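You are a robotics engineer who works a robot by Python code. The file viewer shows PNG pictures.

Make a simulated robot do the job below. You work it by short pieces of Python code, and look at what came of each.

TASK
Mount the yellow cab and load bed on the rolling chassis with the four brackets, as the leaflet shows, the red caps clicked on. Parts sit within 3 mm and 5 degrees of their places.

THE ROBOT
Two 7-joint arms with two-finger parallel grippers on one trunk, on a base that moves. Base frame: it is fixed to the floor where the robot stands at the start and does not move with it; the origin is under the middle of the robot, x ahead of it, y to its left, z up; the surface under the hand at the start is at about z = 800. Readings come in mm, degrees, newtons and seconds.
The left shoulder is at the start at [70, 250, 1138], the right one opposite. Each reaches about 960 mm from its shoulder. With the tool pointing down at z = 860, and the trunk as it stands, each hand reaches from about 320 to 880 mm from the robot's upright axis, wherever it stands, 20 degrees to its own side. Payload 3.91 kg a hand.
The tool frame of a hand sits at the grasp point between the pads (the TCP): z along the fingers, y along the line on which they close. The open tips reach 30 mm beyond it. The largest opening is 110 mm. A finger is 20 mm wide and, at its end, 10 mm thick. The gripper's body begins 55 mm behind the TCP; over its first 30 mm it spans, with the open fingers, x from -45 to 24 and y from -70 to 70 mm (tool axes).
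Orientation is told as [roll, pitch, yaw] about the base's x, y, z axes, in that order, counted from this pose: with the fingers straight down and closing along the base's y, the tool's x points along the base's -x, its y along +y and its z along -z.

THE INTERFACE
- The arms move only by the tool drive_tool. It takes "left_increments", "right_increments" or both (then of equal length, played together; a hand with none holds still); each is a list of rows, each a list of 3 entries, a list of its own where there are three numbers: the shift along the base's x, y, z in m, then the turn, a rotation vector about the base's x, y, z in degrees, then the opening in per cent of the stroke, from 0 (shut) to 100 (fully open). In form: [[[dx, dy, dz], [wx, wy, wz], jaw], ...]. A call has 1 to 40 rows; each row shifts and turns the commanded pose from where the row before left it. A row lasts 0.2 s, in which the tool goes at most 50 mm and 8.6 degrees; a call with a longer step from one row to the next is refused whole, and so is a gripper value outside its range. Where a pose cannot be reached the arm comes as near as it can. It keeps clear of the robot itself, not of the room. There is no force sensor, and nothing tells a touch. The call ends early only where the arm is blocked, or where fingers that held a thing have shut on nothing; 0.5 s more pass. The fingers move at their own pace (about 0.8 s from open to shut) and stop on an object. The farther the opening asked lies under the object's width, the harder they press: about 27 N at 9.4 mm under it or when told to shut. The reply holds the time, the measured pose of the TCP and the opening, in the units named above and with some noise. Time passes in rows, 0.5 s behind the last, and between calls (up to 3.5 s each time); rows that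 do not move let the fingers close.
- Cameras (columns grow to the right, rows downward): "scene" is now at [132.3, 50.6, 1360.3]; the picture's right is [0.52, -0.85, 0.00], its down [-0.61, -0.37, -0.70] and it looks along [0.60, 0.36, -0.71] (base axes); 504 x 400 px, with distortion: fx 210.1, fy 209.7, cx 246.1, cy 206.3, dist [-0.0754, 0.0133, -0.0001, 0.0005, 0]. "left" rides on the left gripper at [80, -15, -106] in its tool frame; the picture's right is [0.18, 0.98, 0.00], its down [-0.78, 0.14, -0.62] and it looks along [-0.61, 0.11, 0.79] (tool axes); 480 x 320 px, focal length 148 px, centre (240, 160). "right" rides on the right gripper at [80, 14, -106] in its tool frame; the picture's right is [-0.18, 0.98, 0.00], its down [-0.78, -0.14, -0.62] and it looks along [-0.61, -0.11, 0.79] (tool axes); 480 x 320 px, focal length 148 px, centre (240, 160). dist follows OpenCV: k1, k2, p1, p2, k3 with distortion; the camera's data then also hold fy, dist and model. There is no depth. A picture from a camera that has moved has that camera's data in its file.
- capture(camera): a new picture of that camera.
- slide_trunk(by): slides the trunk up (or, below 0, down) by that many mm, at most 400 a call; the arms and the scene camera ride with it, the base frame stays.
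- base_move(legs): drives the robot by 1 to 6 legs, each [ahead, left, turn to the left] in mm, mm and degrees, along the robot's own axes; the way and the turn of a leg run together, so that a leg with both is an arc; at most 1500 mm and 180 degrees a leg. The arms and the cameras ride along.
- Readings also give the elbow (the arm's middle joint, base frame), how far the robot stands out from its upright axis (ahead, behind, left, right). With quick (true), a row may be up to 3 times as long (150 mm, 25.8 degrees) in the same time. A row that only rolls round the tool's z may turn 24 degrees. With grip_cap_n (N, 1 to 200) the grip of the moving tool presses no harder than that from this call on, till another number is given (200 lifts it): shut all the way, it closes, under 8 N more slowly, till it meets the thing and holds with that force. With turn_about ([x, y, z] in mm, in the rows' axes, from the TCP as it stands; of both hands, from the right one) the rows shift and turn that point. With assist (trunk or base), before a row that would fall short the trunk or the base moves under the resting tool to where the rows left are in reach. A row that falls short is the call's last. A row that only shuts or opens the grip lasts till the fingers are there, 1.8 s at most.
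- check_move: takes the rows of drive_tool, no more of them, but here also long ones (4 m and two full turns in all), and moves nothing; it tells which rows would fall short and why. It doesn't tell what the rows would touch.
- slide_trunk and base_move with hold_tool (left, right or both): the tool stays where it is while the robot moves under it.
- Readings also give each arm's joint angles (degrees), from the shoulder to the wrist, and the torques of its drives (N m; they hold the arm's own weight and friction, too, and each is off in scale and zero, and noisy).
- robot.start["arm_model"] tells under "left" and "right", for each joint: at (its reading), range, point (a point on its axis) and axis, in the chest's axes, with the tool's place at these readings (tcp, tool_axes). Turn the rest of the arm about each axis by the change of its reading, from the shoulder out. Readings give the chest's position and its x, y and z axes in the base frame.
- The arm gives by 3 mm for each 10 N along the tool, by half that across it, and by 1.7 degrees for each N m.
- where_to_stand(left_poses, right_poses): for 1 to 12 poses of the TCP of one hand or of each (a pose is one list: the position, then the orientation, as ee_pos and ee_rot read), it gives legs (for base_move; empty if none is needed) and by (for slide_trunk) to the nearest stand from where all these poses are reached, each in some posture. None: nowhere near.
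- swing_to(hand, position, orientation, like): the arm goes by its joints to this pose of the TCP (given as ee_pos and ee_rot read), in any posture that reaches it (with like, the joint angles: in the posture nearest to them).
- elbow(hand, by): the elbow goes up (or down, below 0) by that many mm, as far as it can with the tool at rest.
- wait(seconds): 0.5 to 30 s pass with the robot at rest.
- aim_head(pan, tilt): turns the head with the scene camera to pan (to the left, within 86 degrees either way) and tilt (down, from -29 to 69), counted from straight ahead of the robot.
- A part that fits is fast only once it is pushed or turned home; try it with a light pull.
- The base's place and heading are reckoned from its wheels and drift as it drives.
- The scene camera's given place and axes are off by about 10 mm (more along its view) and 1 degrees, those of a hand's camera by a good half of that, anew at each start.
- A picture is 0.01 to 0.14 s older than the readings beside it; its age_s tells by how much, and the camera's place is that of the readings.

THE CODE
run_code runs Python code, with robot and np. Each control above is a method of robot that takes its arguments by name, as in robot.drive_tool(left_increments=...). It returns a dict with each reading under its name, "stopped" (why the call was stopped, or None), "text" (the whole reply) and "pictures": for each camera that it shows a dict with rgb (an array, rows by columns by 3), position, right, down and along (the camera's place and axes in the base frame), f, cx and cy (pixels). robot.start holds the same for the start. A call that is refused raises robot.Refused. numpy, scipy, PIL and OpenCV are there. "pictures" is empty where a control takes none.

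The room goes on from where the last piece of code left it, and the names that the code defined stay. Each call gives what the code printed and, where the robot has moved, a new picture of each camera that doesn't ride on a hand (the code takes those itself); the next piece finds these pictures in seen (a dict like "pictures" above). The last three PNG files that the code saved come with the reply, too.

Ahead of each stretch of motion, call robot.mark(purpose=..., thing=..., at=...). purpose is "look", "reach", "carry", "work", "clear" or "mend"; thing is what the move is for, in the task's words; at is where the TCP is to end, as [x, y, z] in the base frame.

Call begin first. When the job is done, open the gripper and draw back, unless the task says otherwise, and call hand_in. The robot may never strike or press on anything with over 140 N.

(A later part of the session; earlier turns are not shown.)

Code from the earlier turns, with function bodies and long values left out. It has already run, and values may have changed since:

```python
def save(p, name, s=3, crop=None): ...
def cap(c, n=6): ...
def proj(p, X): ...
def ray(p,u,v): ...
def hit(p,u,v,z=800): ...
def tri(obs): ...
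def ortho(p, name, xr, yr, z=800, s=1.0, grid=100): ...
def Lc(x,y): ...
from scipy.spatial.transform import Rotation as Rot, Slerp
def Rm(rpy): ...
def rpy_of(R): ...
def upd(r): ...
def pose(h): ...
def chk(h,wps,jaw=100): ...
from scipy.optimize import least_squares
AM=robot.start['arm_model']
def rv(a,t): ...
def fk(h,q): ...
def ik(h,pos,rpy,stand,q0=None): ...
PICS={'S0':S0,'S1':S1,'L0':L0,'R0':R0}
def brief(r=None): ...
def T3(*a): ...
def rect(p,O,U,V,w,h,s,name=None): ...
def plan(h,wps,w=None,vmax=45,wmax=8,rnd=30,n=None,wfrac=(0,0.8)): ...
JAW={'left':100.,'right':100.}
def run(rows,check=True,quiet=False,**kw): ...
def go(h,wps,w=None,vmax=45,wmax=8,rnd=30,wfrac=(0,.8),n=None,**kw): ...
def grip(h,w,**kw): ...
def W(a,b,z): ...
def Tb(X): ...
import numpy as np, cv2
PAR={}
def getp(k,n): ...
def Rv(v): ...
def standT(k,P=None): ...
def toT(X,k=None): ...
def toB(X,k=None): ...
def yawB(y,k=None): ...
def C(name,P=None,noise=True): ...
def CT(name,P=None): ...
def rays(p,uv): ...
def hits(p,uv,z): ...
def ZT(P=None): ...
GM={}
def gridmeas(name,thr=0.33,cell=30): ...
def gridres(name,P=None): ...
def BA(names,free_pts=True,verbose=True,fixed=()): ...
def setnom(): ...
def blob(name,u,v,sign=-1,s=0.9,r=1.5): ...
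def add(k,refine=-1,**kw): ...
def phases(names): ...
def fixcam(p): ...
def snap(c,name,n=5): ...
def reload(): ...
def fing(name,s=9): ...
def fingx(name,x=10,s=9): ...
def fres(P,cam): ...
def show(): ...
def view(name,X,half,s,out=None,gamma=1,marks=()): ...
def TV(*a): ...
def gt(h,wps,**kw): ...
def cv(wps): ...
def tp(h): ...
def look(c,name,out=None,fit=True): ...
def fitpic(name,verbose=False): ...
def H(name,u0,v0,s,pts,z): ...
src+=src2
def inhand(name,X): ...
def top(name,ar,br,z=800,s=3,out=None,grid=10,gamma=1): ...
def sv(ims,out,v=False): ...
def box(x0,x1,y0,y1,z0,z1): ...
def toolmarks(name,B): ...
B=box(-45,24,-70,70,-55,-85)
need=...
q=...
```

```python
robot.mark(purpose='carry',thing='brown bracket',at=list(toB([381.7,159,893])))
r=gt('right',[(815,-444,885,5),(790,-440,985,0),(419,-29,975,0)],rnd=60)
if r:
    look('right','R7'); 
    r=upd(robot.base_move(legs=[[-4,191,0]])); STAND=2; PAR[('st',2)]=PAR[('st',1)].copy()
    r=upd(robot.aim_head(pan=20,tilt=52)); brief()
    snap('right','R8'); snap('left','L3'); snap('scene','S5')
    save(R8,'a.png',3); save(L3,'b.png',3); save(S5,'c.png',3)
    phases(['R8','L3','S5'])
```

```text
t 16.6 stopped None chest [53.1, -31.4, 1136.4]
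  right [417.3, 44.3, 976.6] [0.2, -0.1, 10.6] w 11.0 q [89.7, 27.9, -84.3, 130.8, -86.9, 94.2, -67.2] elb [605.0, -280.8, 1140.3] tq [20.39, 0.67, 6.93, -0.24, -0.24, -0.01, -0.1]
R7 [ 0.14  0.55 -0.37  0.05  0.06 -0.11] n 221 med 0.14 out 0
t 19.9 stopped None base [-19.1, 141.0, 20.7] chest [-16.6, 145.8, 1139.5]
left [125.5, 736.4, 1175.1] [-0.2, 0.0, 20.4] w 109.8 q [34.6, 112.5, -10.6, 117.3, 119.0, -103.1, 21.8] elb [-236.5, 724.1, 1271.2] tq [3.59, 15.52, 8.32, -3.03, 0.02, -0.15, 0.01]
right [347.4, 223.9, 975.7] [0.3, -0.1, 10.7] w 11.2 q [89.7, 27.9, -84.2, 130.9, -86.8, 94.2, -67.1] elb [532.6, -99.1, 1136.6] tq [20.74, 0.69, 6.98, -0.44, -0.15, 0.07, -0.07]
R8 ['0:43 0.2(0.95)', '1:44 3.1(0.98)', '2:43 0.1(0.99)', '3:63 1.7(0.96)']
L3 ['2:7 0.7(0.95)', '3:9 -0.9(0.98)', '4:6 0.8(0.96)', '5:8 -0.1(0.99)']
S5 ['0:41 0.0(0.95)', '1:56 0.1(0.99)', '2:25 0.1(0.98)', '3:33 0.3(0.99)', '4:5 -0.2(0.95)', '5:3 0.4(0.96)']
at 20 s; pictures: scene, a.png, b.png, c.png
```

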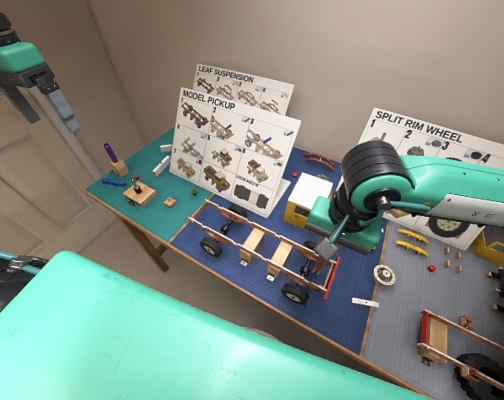

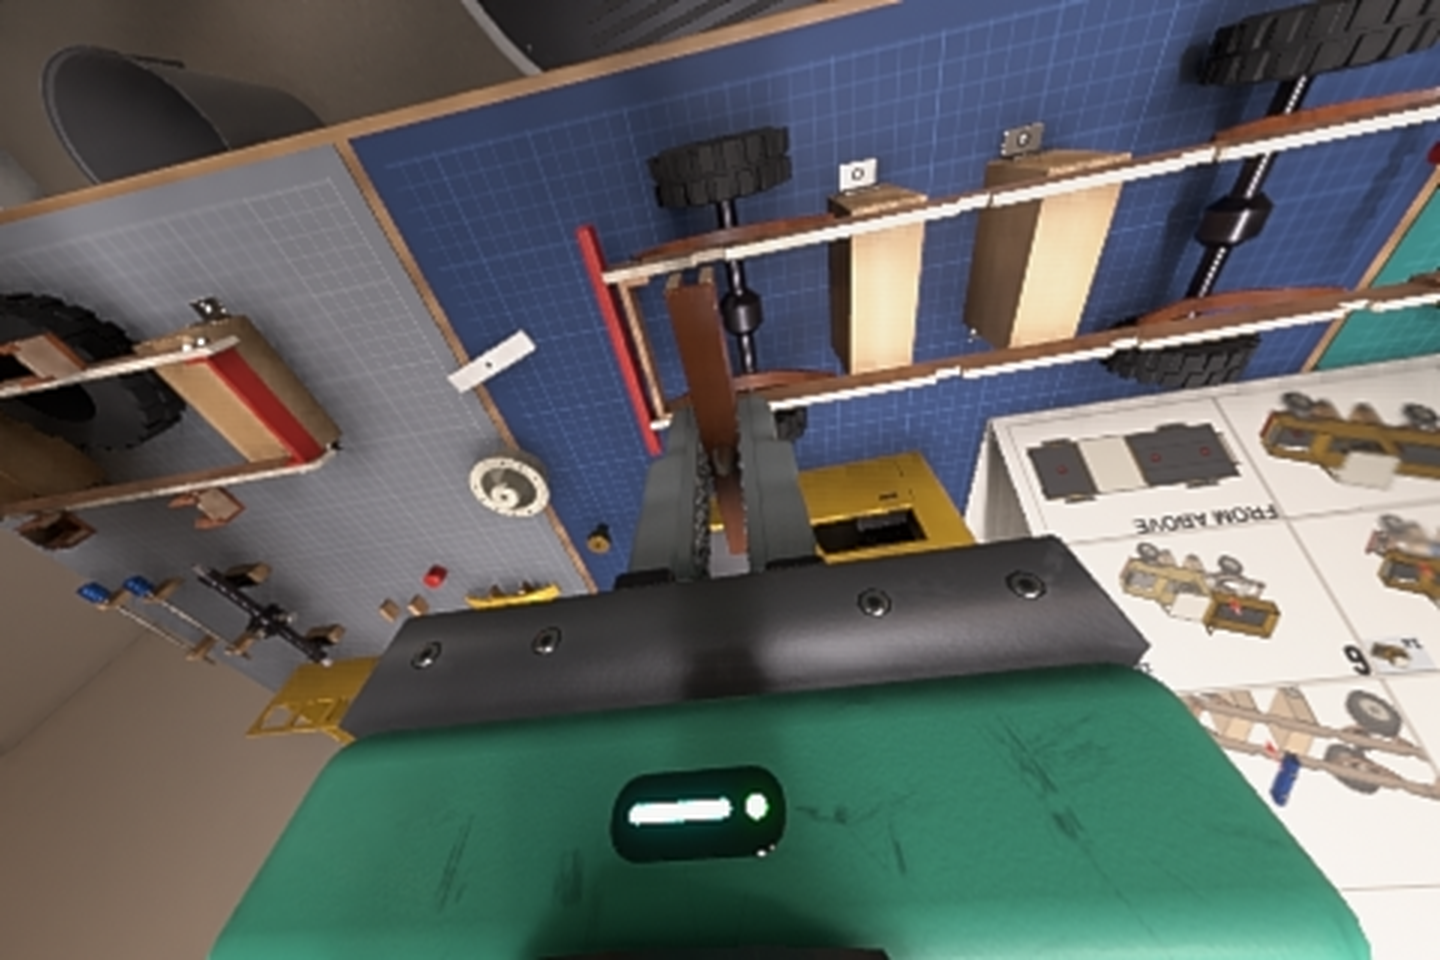

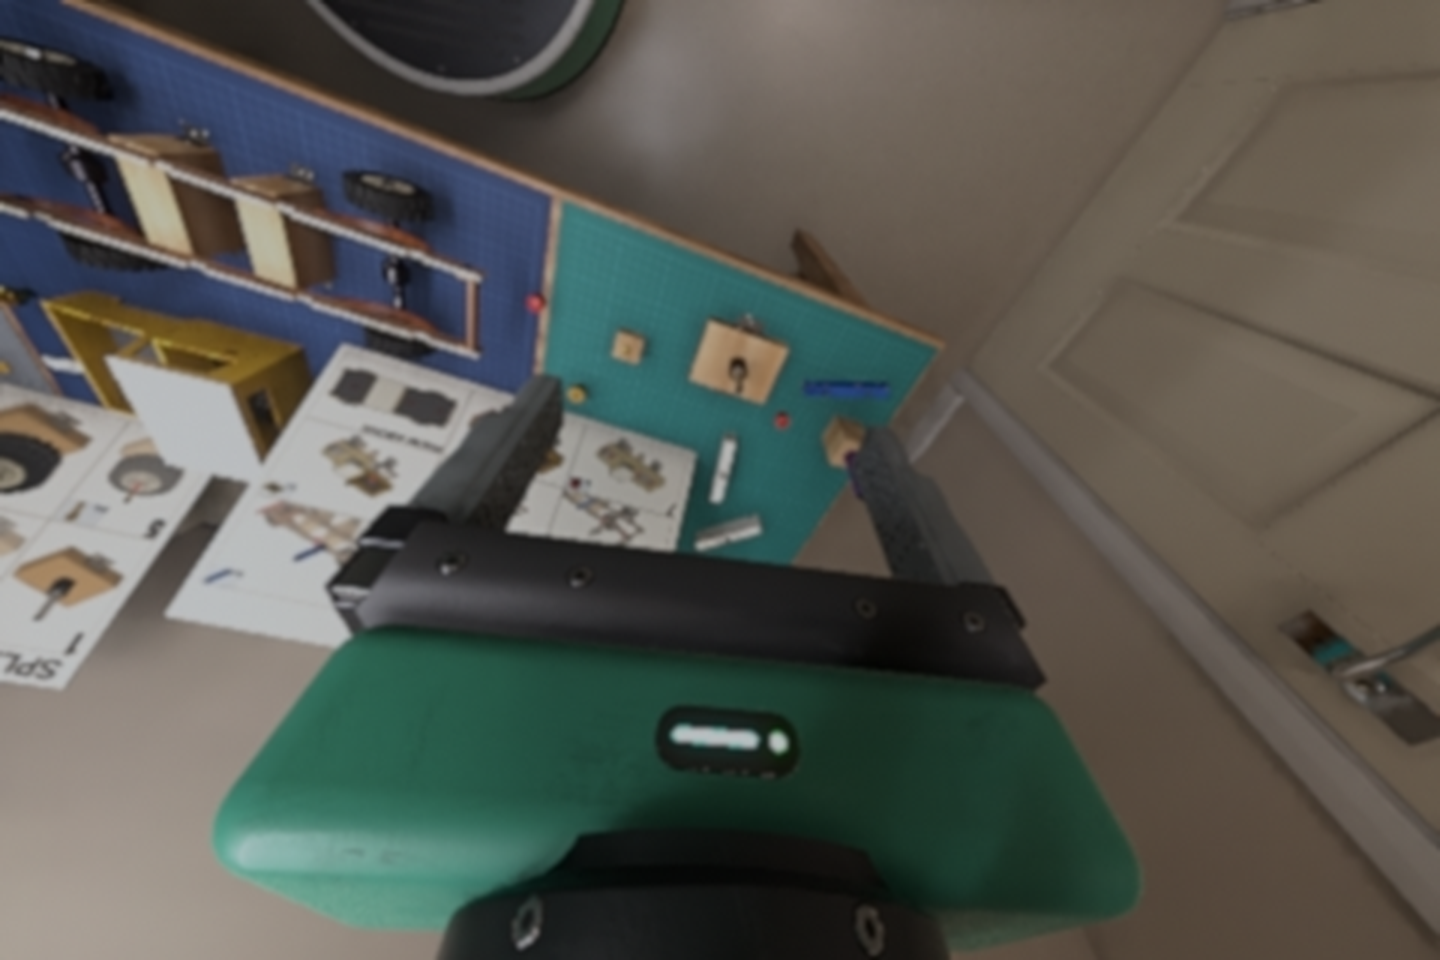

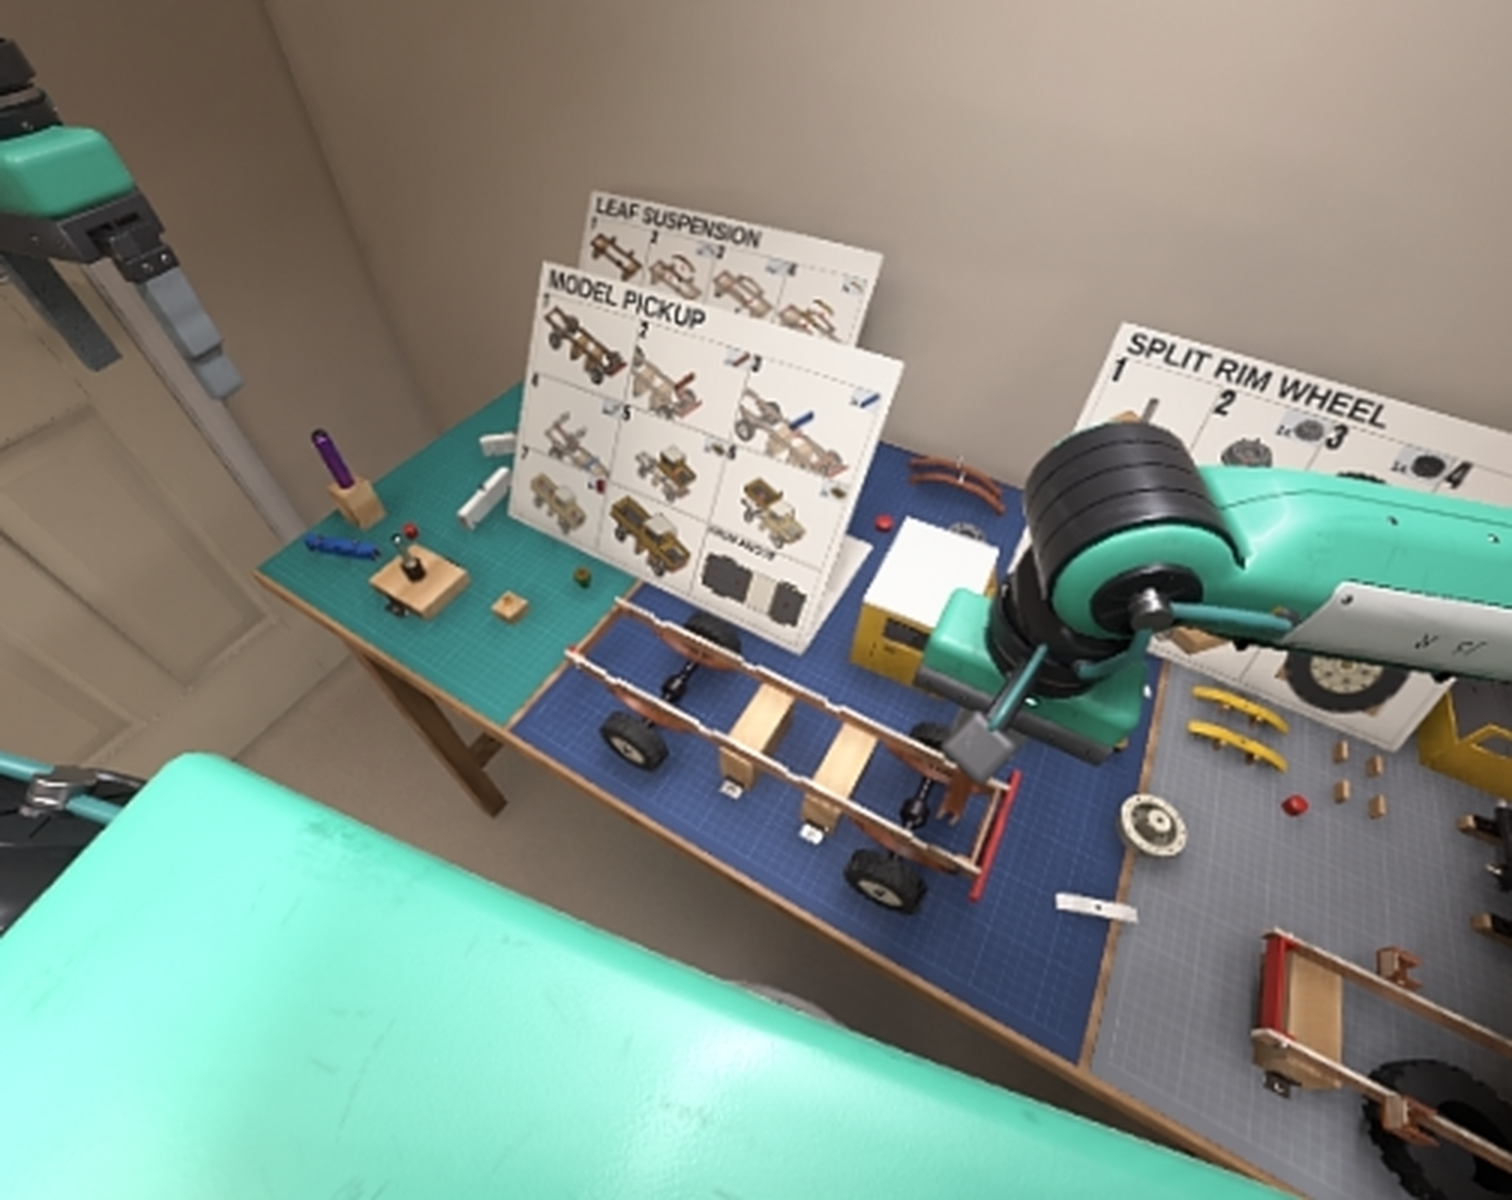

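```python
r=robot.capture(camera='right'); p=r['pictures']['right']; print(p['position'],R8['raw'][0],R8['position'],p['age_s'])
snap('right','R9'); snap('left','L4'); snap('scene','S6')
print(np.abs(R9['rgb'].astype(float)-R8['rgb']).mean())
phases(['R7','R8','R9','L3','L4','S5','S6'])
for k in PICS: gridmeas(k)
NAMES=[k for k in PICS if k not in('S2','S3','L1','R8','L3','S5','R5')]
BA(NAMES,verbose=2); show()
```

```text
[ 266.   220.7 1082.1] [ 266.   220.7 1082.1] [ 265.88  221.4  1081.33] 0.038
0.7795594618055556
R7 ['0:53 0.0(0.98)', '1:75 0.0(1.00)', '2:45 -0.0(0.99)', '3:48 -0.1(0.99)']
R8 ['0:43 0.2(0.95)', '1:44 3.1(0.98)', '2:43 0.1(0.99)', '3:63 1.7(0.96)']
R9 ['0:40 0.2(0.96)', '1:44 3.1(0.98)', '2:43 0.1(0.99)', '3:62 1.7(0.96)']
L3 ['2:7 0.7(0.95)', '3:9 -0.9(0.98)', '4:6 0.8(0.96)', '5:8 -0.1(0.99)']
L4 ['2:8 0.8(0.94)', '3:9 -0.9(0.97)', '4:6 0.9(0.97)', '5:9 -0.1(0.98)']
S5 ['0:41 0.0(0.95)', '1:56 0.1(0.99)', '2:25 0.1(0.98)', '3:33 0.3(0.99)', '4:5 -0.2(0.95)', '5:3 0.4(0.96)']
S6 ['0:43 -0.0(0.95)', '1:56 0.1(0.99)', '2:24 0.1(0.98)', '3:32 0.3(0.99)', '4:4 -0.1(0.94)', '5:3 0.3(0.97)']
zt [-2.72] +- [0.84]
ph [ 5.95 -2.67  0.    0.    0.   -0.  ] +- [ 0.52  0.29 50.   50.   50.   50.  ]
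gs [-0.05 -0.01] +- [0.03 0.02]
('he', 'left') [ 3.71  0.2  -4.17 -0.34 -0.92  0.2  -0.34] +- [0.22 0.45 0.93 0.08 0.05 0.05 0.14]
('cc', 'left') [-0.06  0.14] +- [0.11 0.13]
('he', 'right') [-0.28 -1.64  3.97 -0.03  0.    0.57  0.  ] +- [0.16 0.4  0.88 0.05 0.04 0.04 0.11]
('cc', 'right') [-0.04 -0.07] +- [0.08 0.12]
('he', 'scene') [-2.56  0.52  6.2   0.44  0.17 -0.43 -0.2 ] +- [0.54 0.72 1.22 0.08 0.07 0.07 0.13]
('cc', 'scene') [ 0.01 -0.02] +- [0.12 0.14]
('st', 0) [ 0.    0.   -0.03] +- [0.01 0.01 0.05]
('st', 1) [ 0.4  -1.67 -0.23] +- [0.34 0.31 0.03]
('st', 2) [ 0.29 -3.06 -0.25] +- [0.41 0.37 0.06]
('pic', 'S0') [-0.01 -0.17 -0.02  0.01  0.03 -0.01] n 155 med 0.20 out 0
('pic', 'S1') [ 0.04 -0.04  0.3  -0.03  0.06  0.02] n 107 med 0.14 out 0
('pic', 'L0') [-0.02  0.34  0.22 -0.   -0.05  0.01] n 136 med 0.42 out 0
('pic', 'R0') [ 0.01 -0.27 -0.01  0.08 -0.06  0.02] n 230 med 0.14 out 0
('pic', 'R1') [ 0.18 -0.7  -0.15 -0.1  -0.06  0.01] n 224 med 0.18 out 0
('pic', 'R2') [ 0.24  0.75 -0.01  0.06 -0.07  0.03] n 188 med 0.14 out 0
('pic', 'L2') [ 0.16 -0.63 -0.05 -0.13  0.01 -0.06] n 49 med 0.30 out 0
('pic', 'R3') [-0.54 -0.16 -0.19 -0.06  0.07  0.06] n 35 med 0.13 out 0
('pic', 'S4') [-0.12 -0.21 -0.19  0.02 -0.02 -0.01] n 141 med 0.22 out 0
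('pic', 'R4') [-0.28  0.17 -0.09  0.01  0.02 -0.01] n 9 med 0.34 out 1
('pic', 'R6') [ 0.14  0.25  0.06  0.01 -0.   -0.02] n 8 med 0.15 out 0
('pic', 'R7') [ 0.13  0.35 -0.42  0.06  0.03 -0.08] n 221 med 0.14 out 0
('pic', 'R9') [ 0.05 -0.37  0.71 -0.06  0.03 -0.01] n 189 med 0.14 out 0
('pic', 'L4') [-0.04  0.27 -0.05  0.08  0.02  0.06] n 32 med 0.34 out 0
('pic', 'S6') [-0.08  0.43 -0.11  0.03 -0.    0.03] n 162 med 0.18 out 0
('pt', 'ws1') [393.12   1.73 803.23] +- [0.61 0.52 1.14]
('pt', 'ws2') [636.75  28.06 803.23] +- [0.8  0.69 1.36]
('pt', 'gold') [552.11  22.55 819.23] +- [0.63 0.59 1.16]
('pt', 'hub') [482.   -22.24 828.42] +- [0.63 0.57 1.18]
('pt', 'y1') [616.33 -91.39 814.09] +- [0.8  0.65 1.49]
('pt', 'cabhole') [589.89 140.71 799.18] +- [1.28 0.73 2.31]
('pt', 'bedhole2') [ 837.04 -336.97  798.9 ] +- [1.53 0.82 2.32]
('pt', 'axle') [ 670.89 -324.45  819.55] +- [0.7  0.56 1.18]
('pt', 'splitBR') [ 696.02 -245.22  801.75] +- [0.68 0.53 1.06]
('pt', 'pBR') [497.12 333.53 804.17] +- [0.82 0.91 1.84]
('pt', 'pBL') [504.75 763.56 792.29] +- [2.32 3.97 4.79]
('pt', 'roof1') [518.75 287.53 898.37] +- [0.69 0.97 1.34]
('pt', 'roof2') [521.63 189.8  897.45] +- [0.7  0.57 1.28]
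('pt', 'gold2') [460.82 595.9  819.02] +- [1.2  1.8  2.41]
('pt', 'splitTL') [ 857.59  177.4  1058.72] +- [19.34  5.14  7.79]
('pt', 'splitTR') [ 849.05 -248.83 1059.91] +- [ 9.24 10.1   3.08]
fing [-0.46 -0.03  0.35] +- [0.15 0.4  0.26]
ph [ 5.95 -2.67  0.    0.    0.   -0.  ]
zt [-2.72]
gs [-0.05 -0.01]
('he', 'left') [ 3.71  0.2  -4.17 -0.34 -0.92  0.2  -0.34]
('he', 'right') [-0.28 -1.64  3.97 -0.03  0.    0.57  0.  ]
('he', 'scene') [-2.56  0.52  6.2   0.44  0.17 -0.43 -0.2 ]
('st', 0) [ 0.    0.   -0.03]
('st', 1) [ 0.4  -1.67 -0.23]
fing [-0.46 -0.03  0.35]
('st', 2) [ 0.29 -3.06 -0.25]
[-0.39  0.84  0.63 -0.5   0.78  0.1 ] [ 0.48 -1.36 -1.3   0.92  0.05  0.44] [  79.29   12.75 -101.57] [  83.63  -11.07 -109.44]
at 20 s; pictures: none, as the robot has not moved
```

```python
src=src.replace("[.3,.3,.3,.07,.07,.07]","[.6,.6,.6,.11,.11,.11]"); reload()
def fitpic(name,verbose=False):
    if len(GM[name])<4: print(name,'few grid cells'); return
    sig=np.array([.6,.6,.6,.11,.11,.11] if PICS[name]['cam']!='scene' else [.7,.7,.7,.12,.12,.12])
    def f(x):
        P=dict(PAR); P[('pic',name)]=x; r=gridres(name,P)/.35; return np.r_[np.sign(r)*np.sqrt(4*np.log1p(r*r/4))*.7,x/sig]
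    PAR[('pic',name)]=least_squares(f,PAR.get(('pic',name),np.zeros(6))).x
    if verbose:
        r=gridres(name); q=C(name); print(name,PAR[('pic',name)],'n',len(r),'med %.2f'%np.median(abs(r)),'out',(abs(r)>1.5).sum(), ('TCP',q['T'],rpy_of(q['RT'])) if 'T' in q else '')
BA(NAMES,verbose=0); show(); fitpic('R9',True); fitpic('R7',True)
sv([top(n_,(330,435),(100,290),869,5.2,grid=10) for n_ in('R7','R9')],'a.png')
sv([top(n_,(330,435),(100,400),869,5.2,grid=10) for n_ in('R9','S6','R1')],'b.png',True)
view('S6',C('R9')['T']-[0,0,25],30,20,'c.png',.7)
```

```text
ph [ 6.4  -2.69  0.    0.   -0.    0.  ]
zt [-2.96]
gs [-0.04  0.01]
('he', 'left') [ 3.75  0.08 -3.8  -0.37 -0.94  0.22 -0.28]
('he', 'right') [-0.25 -1.68  4.34 -0.04 -0.01  0.59  0.02]
('he', 'scene') [-2.65  0.63  6.55  0.45  0.19 -0.41 -0.17]
('st', 0) [0.   0.   0.01]
('st', 1) [ 0.4  -1.7  -0.21]
fing [-0.48 -0.04  0.2 ]
('st', 2) [ 0.55 -2.93 -0.22]
[-0.46  0.77  0.61 -0.6   0.69 -0.02] [ 0.52 -1.35 -1.21  0.79 -0.04  0.47] [  79.09   12.74 -101.26] [  83.51  -11.   -109.07]
R9 [ 0.02 -0.55  0.75 -0.06  0.04 -0.02] n 189 med 0.13 out 0 ('TCP', array([381.31, 156.78, 976.45]), array([ 0.25, -0.05,  0.46]))
R7 [ 0.25  0.45 -0.44  0.06  0.05 -0.09] n 221 med 0.14 out 0 ('TCP', array([418.55, -30.2 , 976.16]), array([ 0.27, -0.06,  0.3 ]))
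at 20 s; pictures: a.png, b.png, c.png
```

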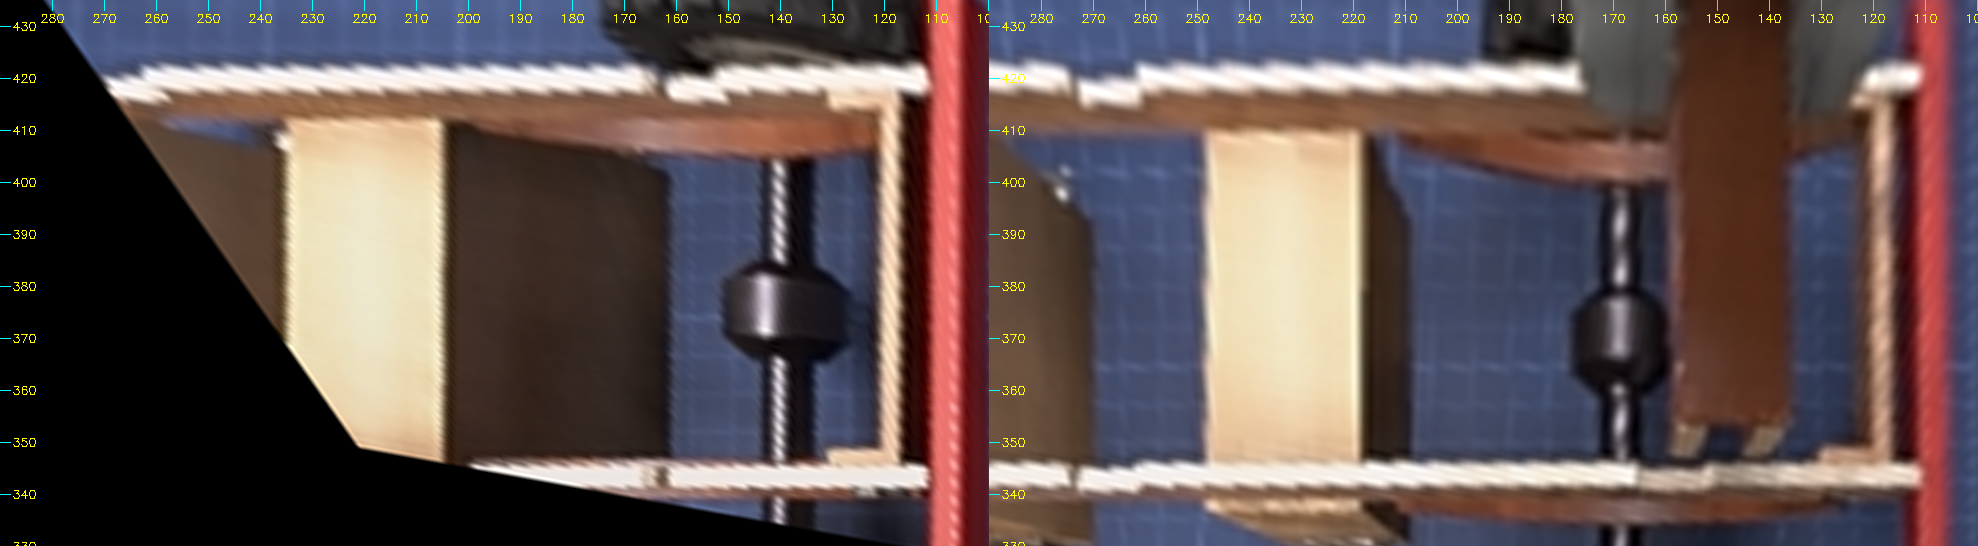

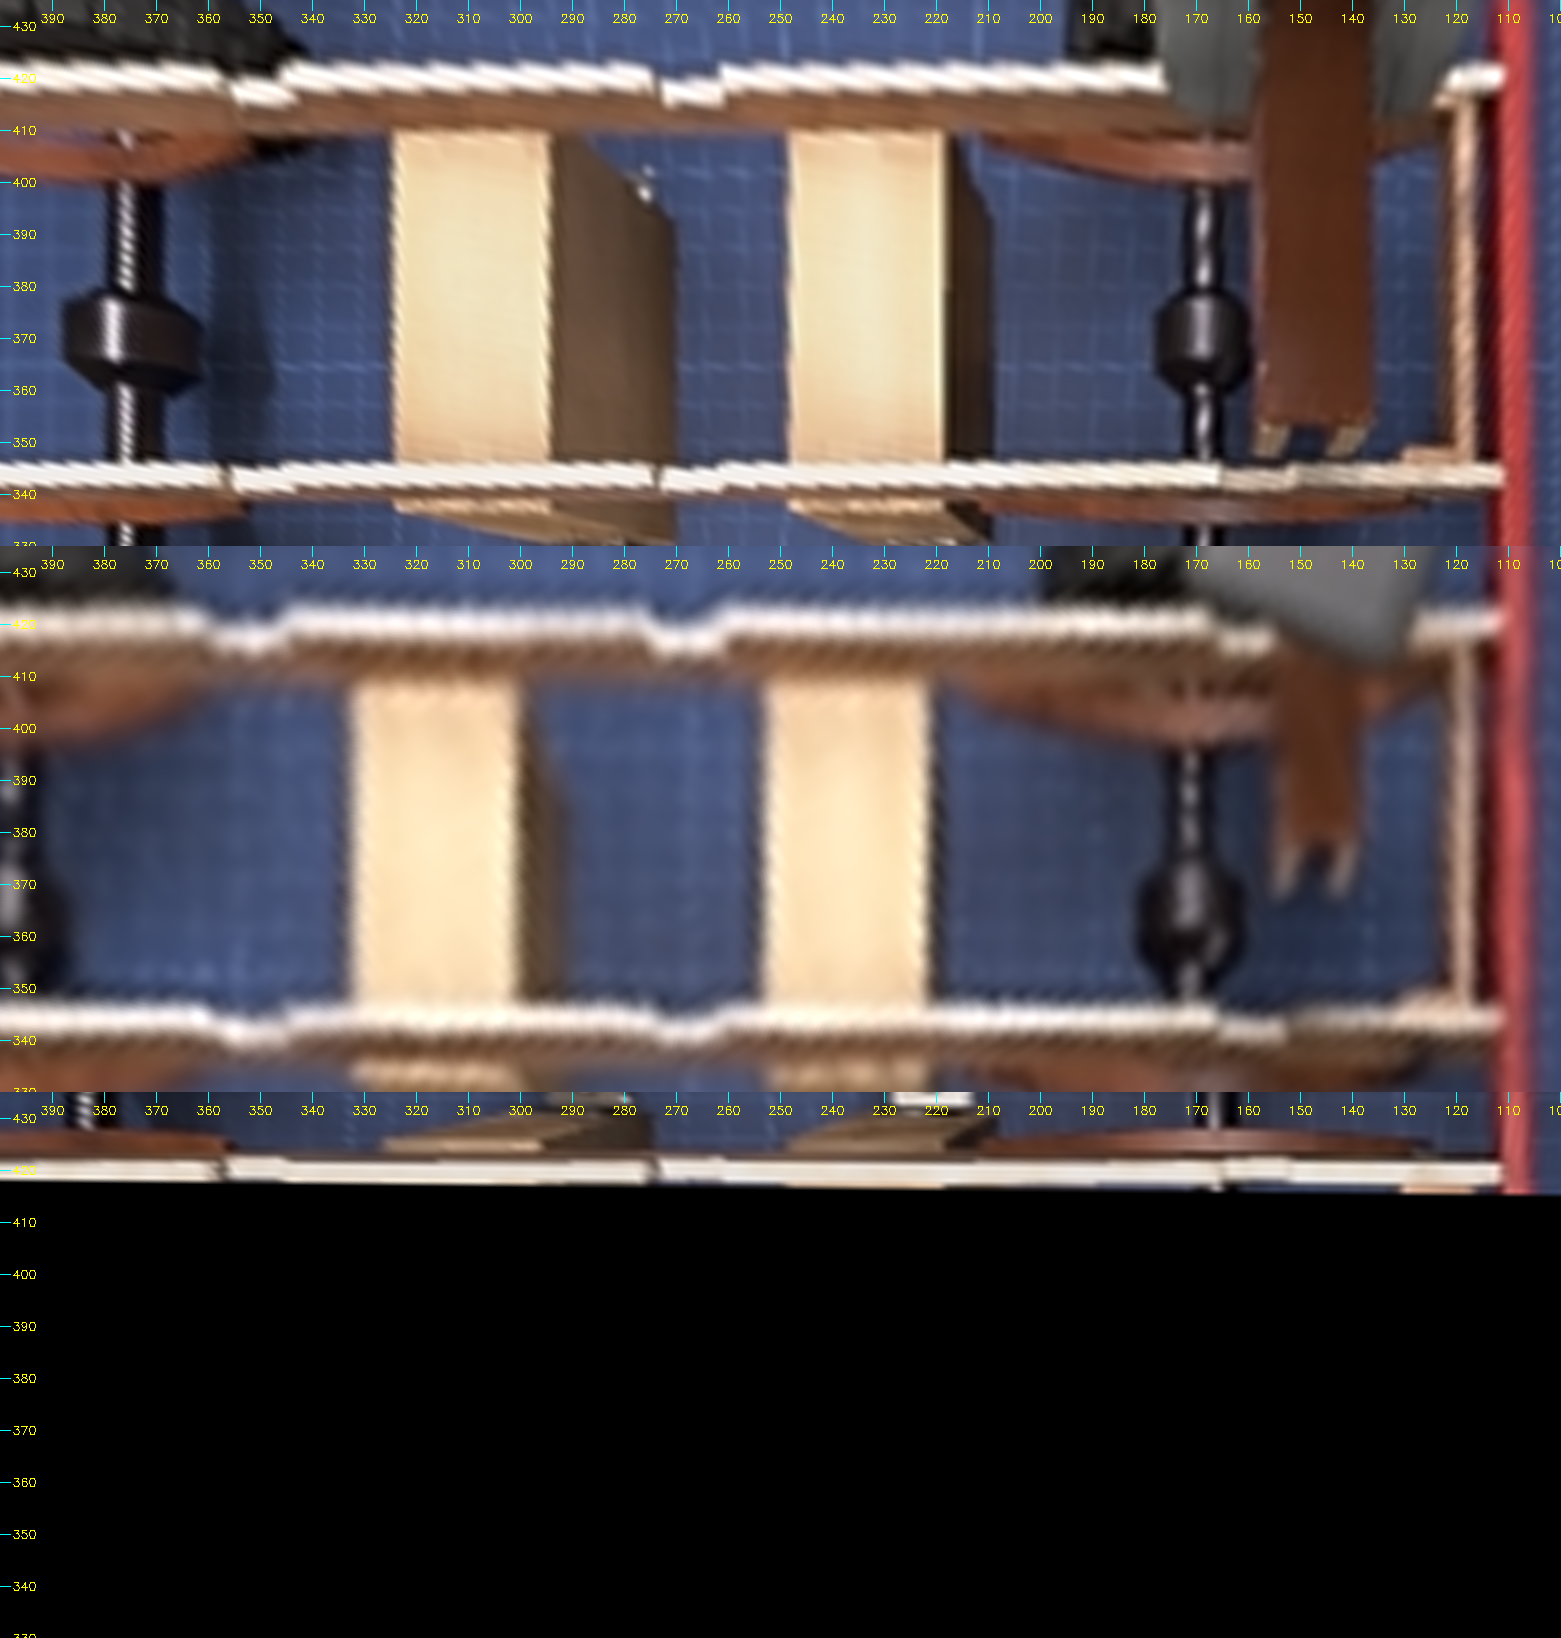

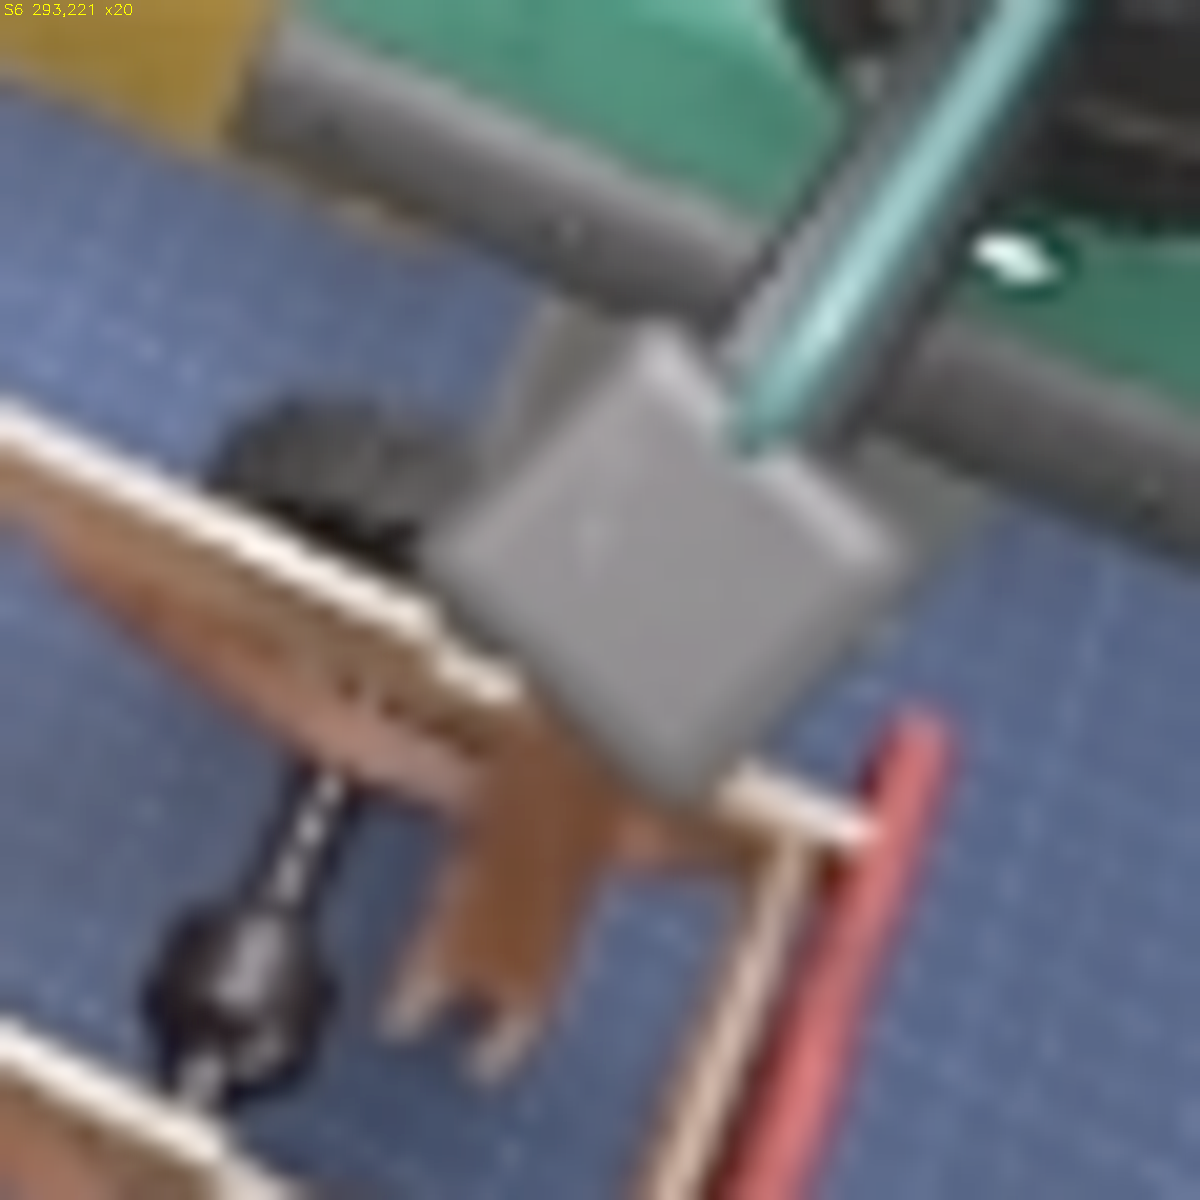

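```python
OFF={'left':np.zeros(6),'right':np.zeros(6)}
def setoff(name):
    q=C(name); h=q['cam']; p=PICS[name]
    OFF[h]=np.r_[q['T']-toT(p['tcp']),0,0,0]
def gto(h,wps,**kw): return gt(h,[tuple(np.array(w[:3])-OFF[h][:3])+(w[3],) for w in wps],**kw)
setoff('R9')
gto('right',[(382.2,158.6,907,0)],vmax=25); print(tp('right'))
look('right','R10','a.png')
def bracket_marks(name,c,L=100,w=12,z0=17.4,z1=31.6): return toolmarks(name,box(c[0]-L/2,c[0]+L/2,c[1]-w/2,c[1]+w/2,z0,z1))
sv([top('R10',(315,375),(130,190),869,16,grid=5,gamma=.7),top('R10',(315,375),(130,190),C('R10')['T'][2]-17.4,16,grid=5,gamma=.7)],'b.png')
```

```text
t 21.2 stopped None chest [-16.6, 145.9, 1139.5]
  right [349.7, 223.7, 905.4] [0.1, 0.1, 10.1] w 11.2 q [83.0, 28.0, -90.8, 130.3, -97.5, 90.8, -67.4] elb [530.2, -98.2, 1092.4] tq [21.02, 0.88, 7.29, 1.47, -0.15, 0.05, -0.06]
[383.62 156.72 905.4    0.1    0.1   -0.12]
R10 [-1.19  1.06  0.08  0.01 -0.03  0.05] n 170 med 0.10 out 0 ('TCP', array([382.64, 157.97, 905.48]), array([ 0.1 ,  0.07, -0.07]))
at 21 s; pictures: scene, a.png, b.png
```

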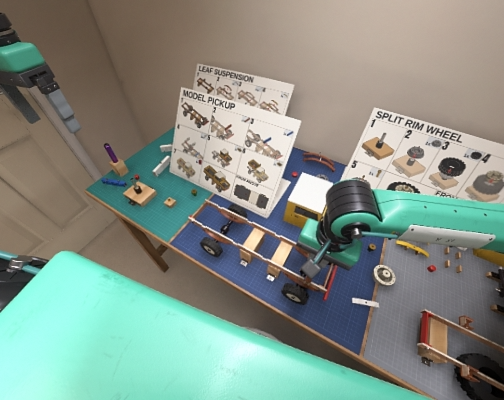

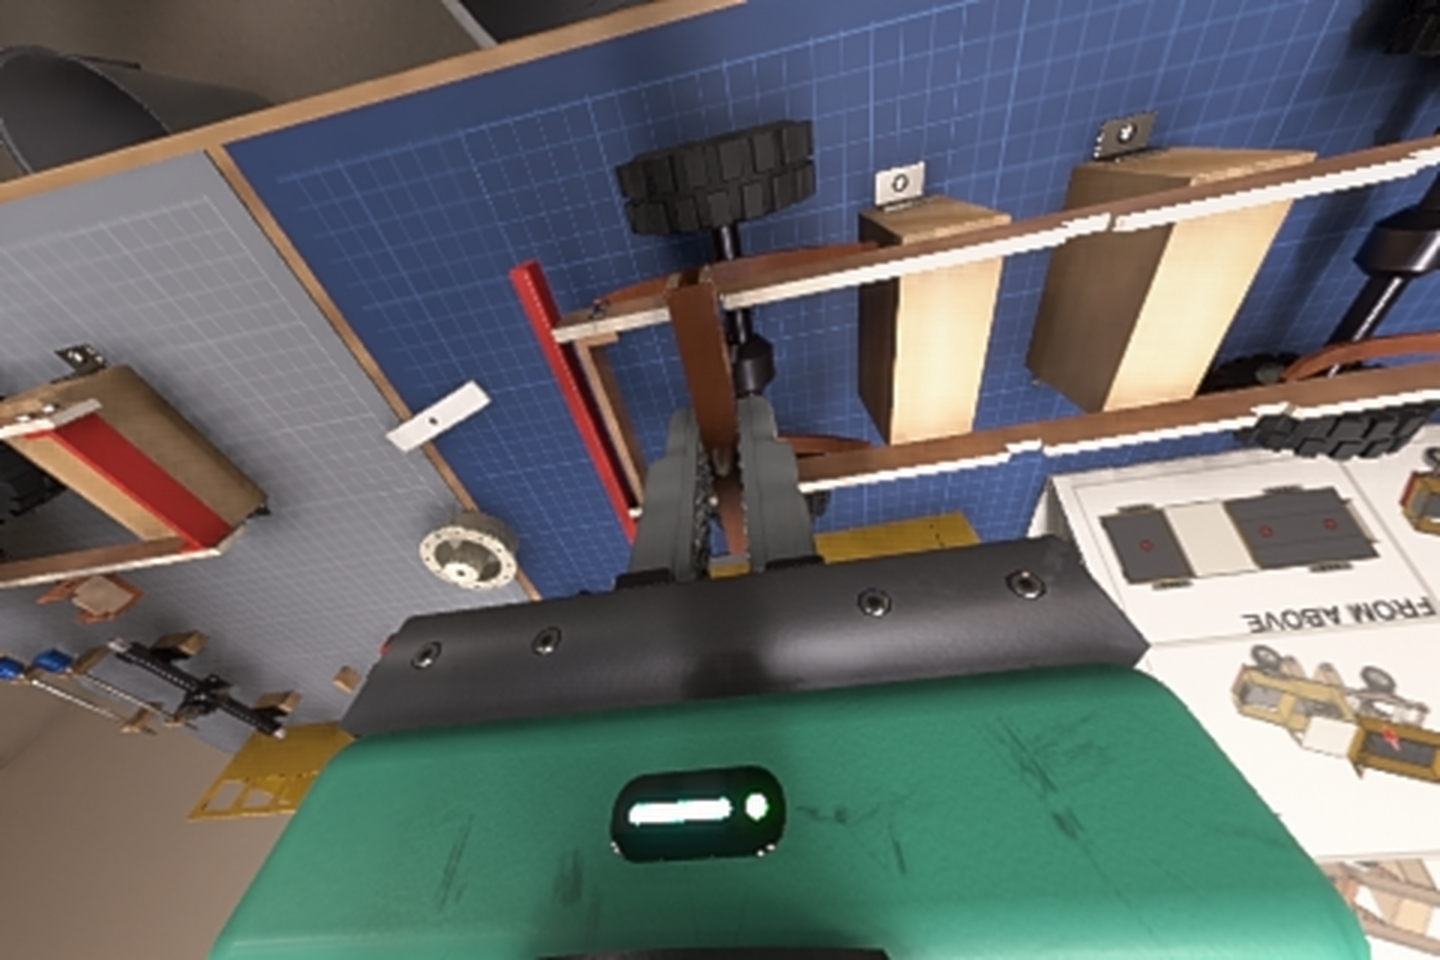

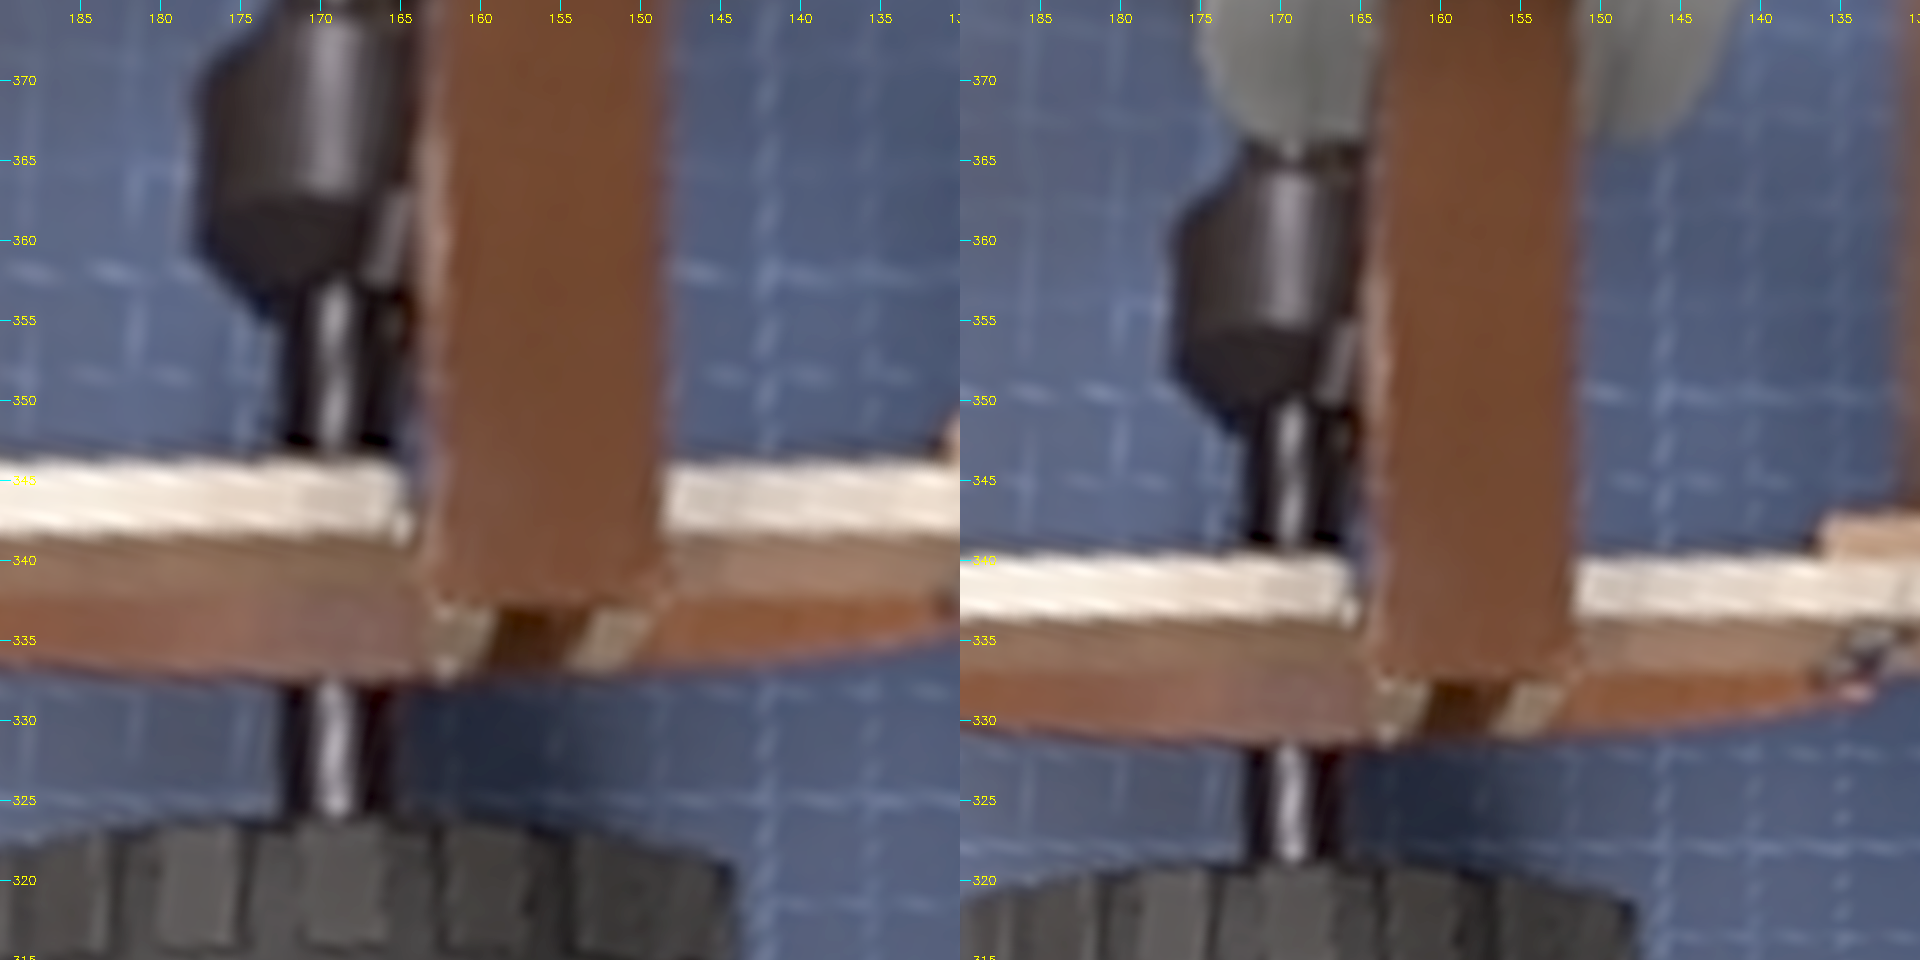

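```python
def cmp(names):
  for k in names:
    p=PICS[k]; q=C(k); he=PAR[('he',p['cam'])]
    Rr=np.c_[p['raw'][1],p['raw'][2],p['raw'][3]]; raw=toT(p['raw'][0]+Rr@he[:3],p['stand']); q0=C(k,noise=False)
    Rq=np.c_[q['right'],q['down'],q['along']]
    print(k,'pic-raw',q['position']-raw,Rot.from_matrix(Rq@(standT(p['stand'])[0]@Rr@Rv(he[3:6])).T).as_rotvec(degrees=True),'pic-tcp',q['position']-q0['position'],PAR[('pic',k)][3:])
cmp(['R0','R1','R2','R3','R4','R6','R7','R9','R10','L0','L2','L4'])
sv([top('R10',(330,435),(240,400),869,9,grid=5,gamma=.8)],'b.png')
```

```text
R0 pic-raw [-0.47  0.21  0.56] [ 0.05 -0.04  0.11] pic-tcp [-0.17 -0.47 -0.1 ] [ 0.09 -0.06  0.  ]
R1 pic-raw [ 1.12 -0.16 -1.25] [-0.04 -0.   -0.09] pic-tcp [ 0.04 -0.73 -0.23] [-0.08 -0.07  0.01]
R2 pic-raw [-1.02  0.36 -0.4 ] [ 0.04 -0.03  0.01] pic-tcp [ 0.23  0.8  -0.08] [ 0.04 -0.07  0.03]
R3 pic-raw [-0.23 -0.48  0.42] [-0.07 -0.05  0.09] pic-tcp [-0.7  -0.06 -0.24] [-0.04  0.05  0.08]
R4 pic-raw [ 0.17 -0.68  1.22] [-0.02 -0.07  0.12] pic-tcp [-0.38  0.39 -0.29] [ 0.01  0.01 -0.01]
R6 pic-raw [ 0.02  0.08 -1.75] [-0.1  -0.14 -0.02] pic-tcp [0.22 0.4  0.16] [ 0.01  0.   -0.02]
R7 pic-raw [ 0.66 -0.73  0.24] [-0.   -0.01  0.12] pic-tcp [ 0.41  0.41 -0.37] [ 0.06  0.05 -0.09]
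R9 pic-raw [0.03 0.29 0.05] [-0.02 -0.03  0.11] pic-tcp [ 0.02 -0.42  0.81] [-0.06  0.04 -0.02]
R10 pic-raw [-2.06  0.84 -0.39] [ 0.   -0.11  0.01] pic-tcp [-1.04  1.18  0.04] [ 0.01 -0.03  0.05]
L0 pic-raw [-0.09  0.37  0.52] [-0.05 -0.09 -0.1 ] pic-tcp [-0.14  0.58  0.32] [-0.03 -0.08  0.  ]
L2 pic-raw [ 0.9   0.54 -0.43] [-0.17 -0.01  0.05] pic-tcp [ 0.28 -0.85  0.18] [-0.11  0.02 -0.04]
L4 pic-raw [-1.05  1.01  0.47] [ 0.03 -0.2  -0.01] pic-tcp [ 0.11  0.13 -0.1 ] [0.04 0.02 0.06]
at 21 s; pictures: b.png
```

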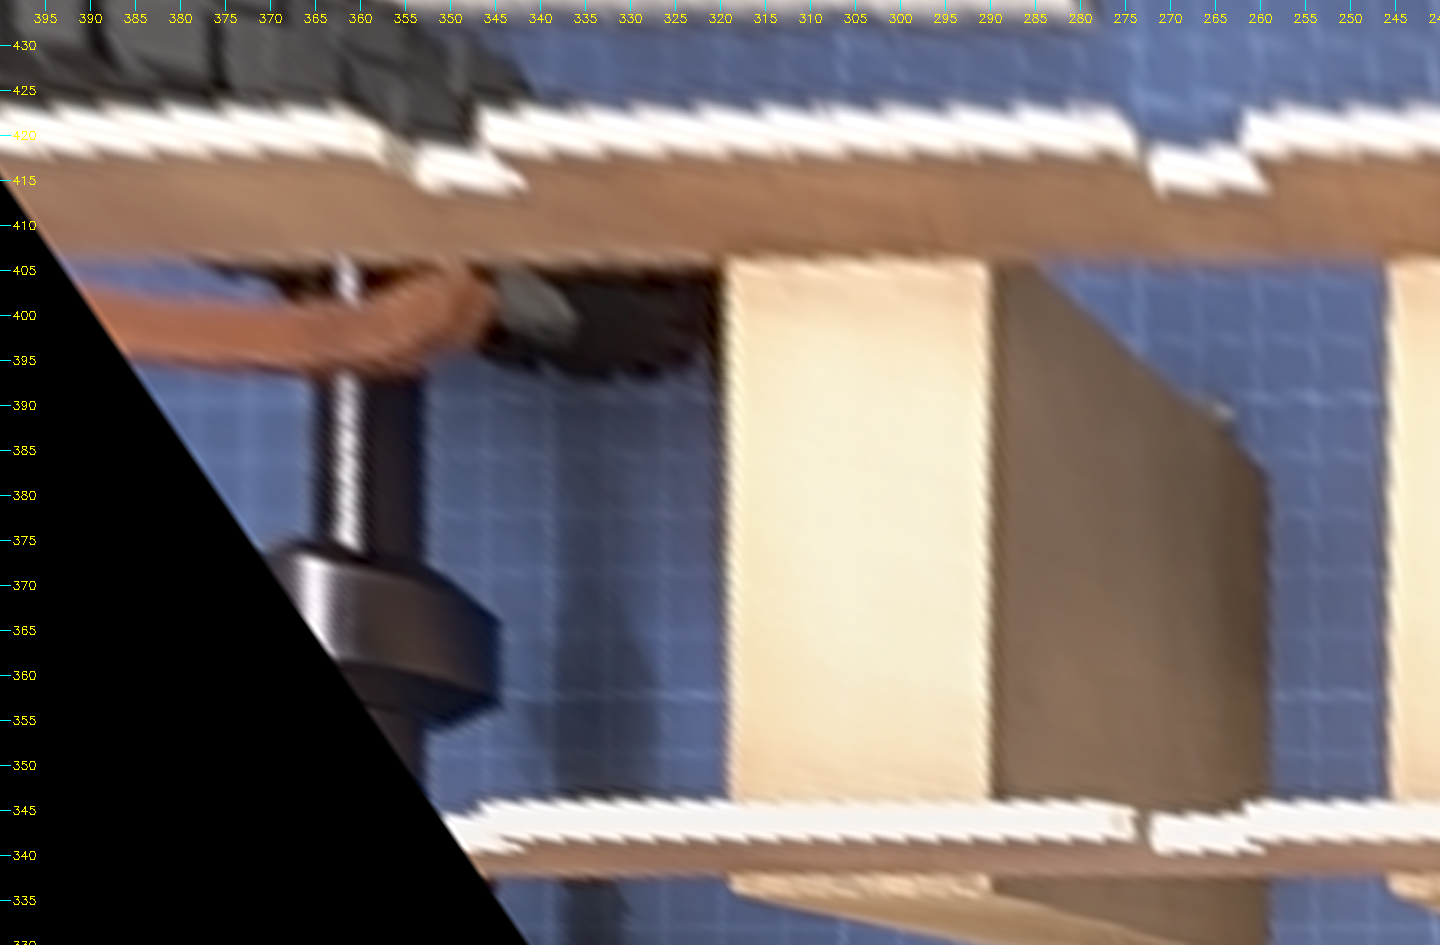

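```python
def rel(h,steps,w=None,**kw):
    """small steps in the table frame: (da,db,dz[,wa,wb,wz])"""
    R=standT(STAND)[0]; rows=[]
    for s in steps:
        s=np.r_[s,np.zeros(6-len(s))]
        rows.append([[float(v) for v in R.T@s[:3]/1000],[float(v) for v in R.T@s[3:]],JAW[h] if w is None else w/1.1])
    return run({h:rows},**kw)
rel('right',[(-.5,.6,-1.5),(0,0,-1.5),(0,0,-2.5),(0,0,-3),(0,0,-2.5),(0,0,-2)])
look('right','R11','a.png')
sv([top('R11',(315,375),(130,190),869.3,16,grid=5,gamma=.7),top('R11',(315,375),(130,190),C('R11')['T'][2]-17.4,16,grid=5,gamma=.7)],'b.png')
```

```text
t 22.7 stopped None chest [-16.4, 145.8, 1139.5]
  right [348.1, 226.2, 895.3] [0.0, 0.0, 10.2] w 11.2 q [82.0, 27.8, -91.9, 129.9, -99.2, 90.2, -67.4] elb [528.4, -100.2, 1088.1] tq [20.3, -0.57, 6.9, 1.58, 0.07, -0.34, -0.07]
R11 [-0.23 -0.12 -1.19  0.09 -0.02  0.  ] n 162 med 0.10 out 0 ('TCP', array([382.24, 159.39, 894.11]), array([ 0.09, -0.03, -0.02]))
at 23 s; pictures: scene, a.png, b.png
```

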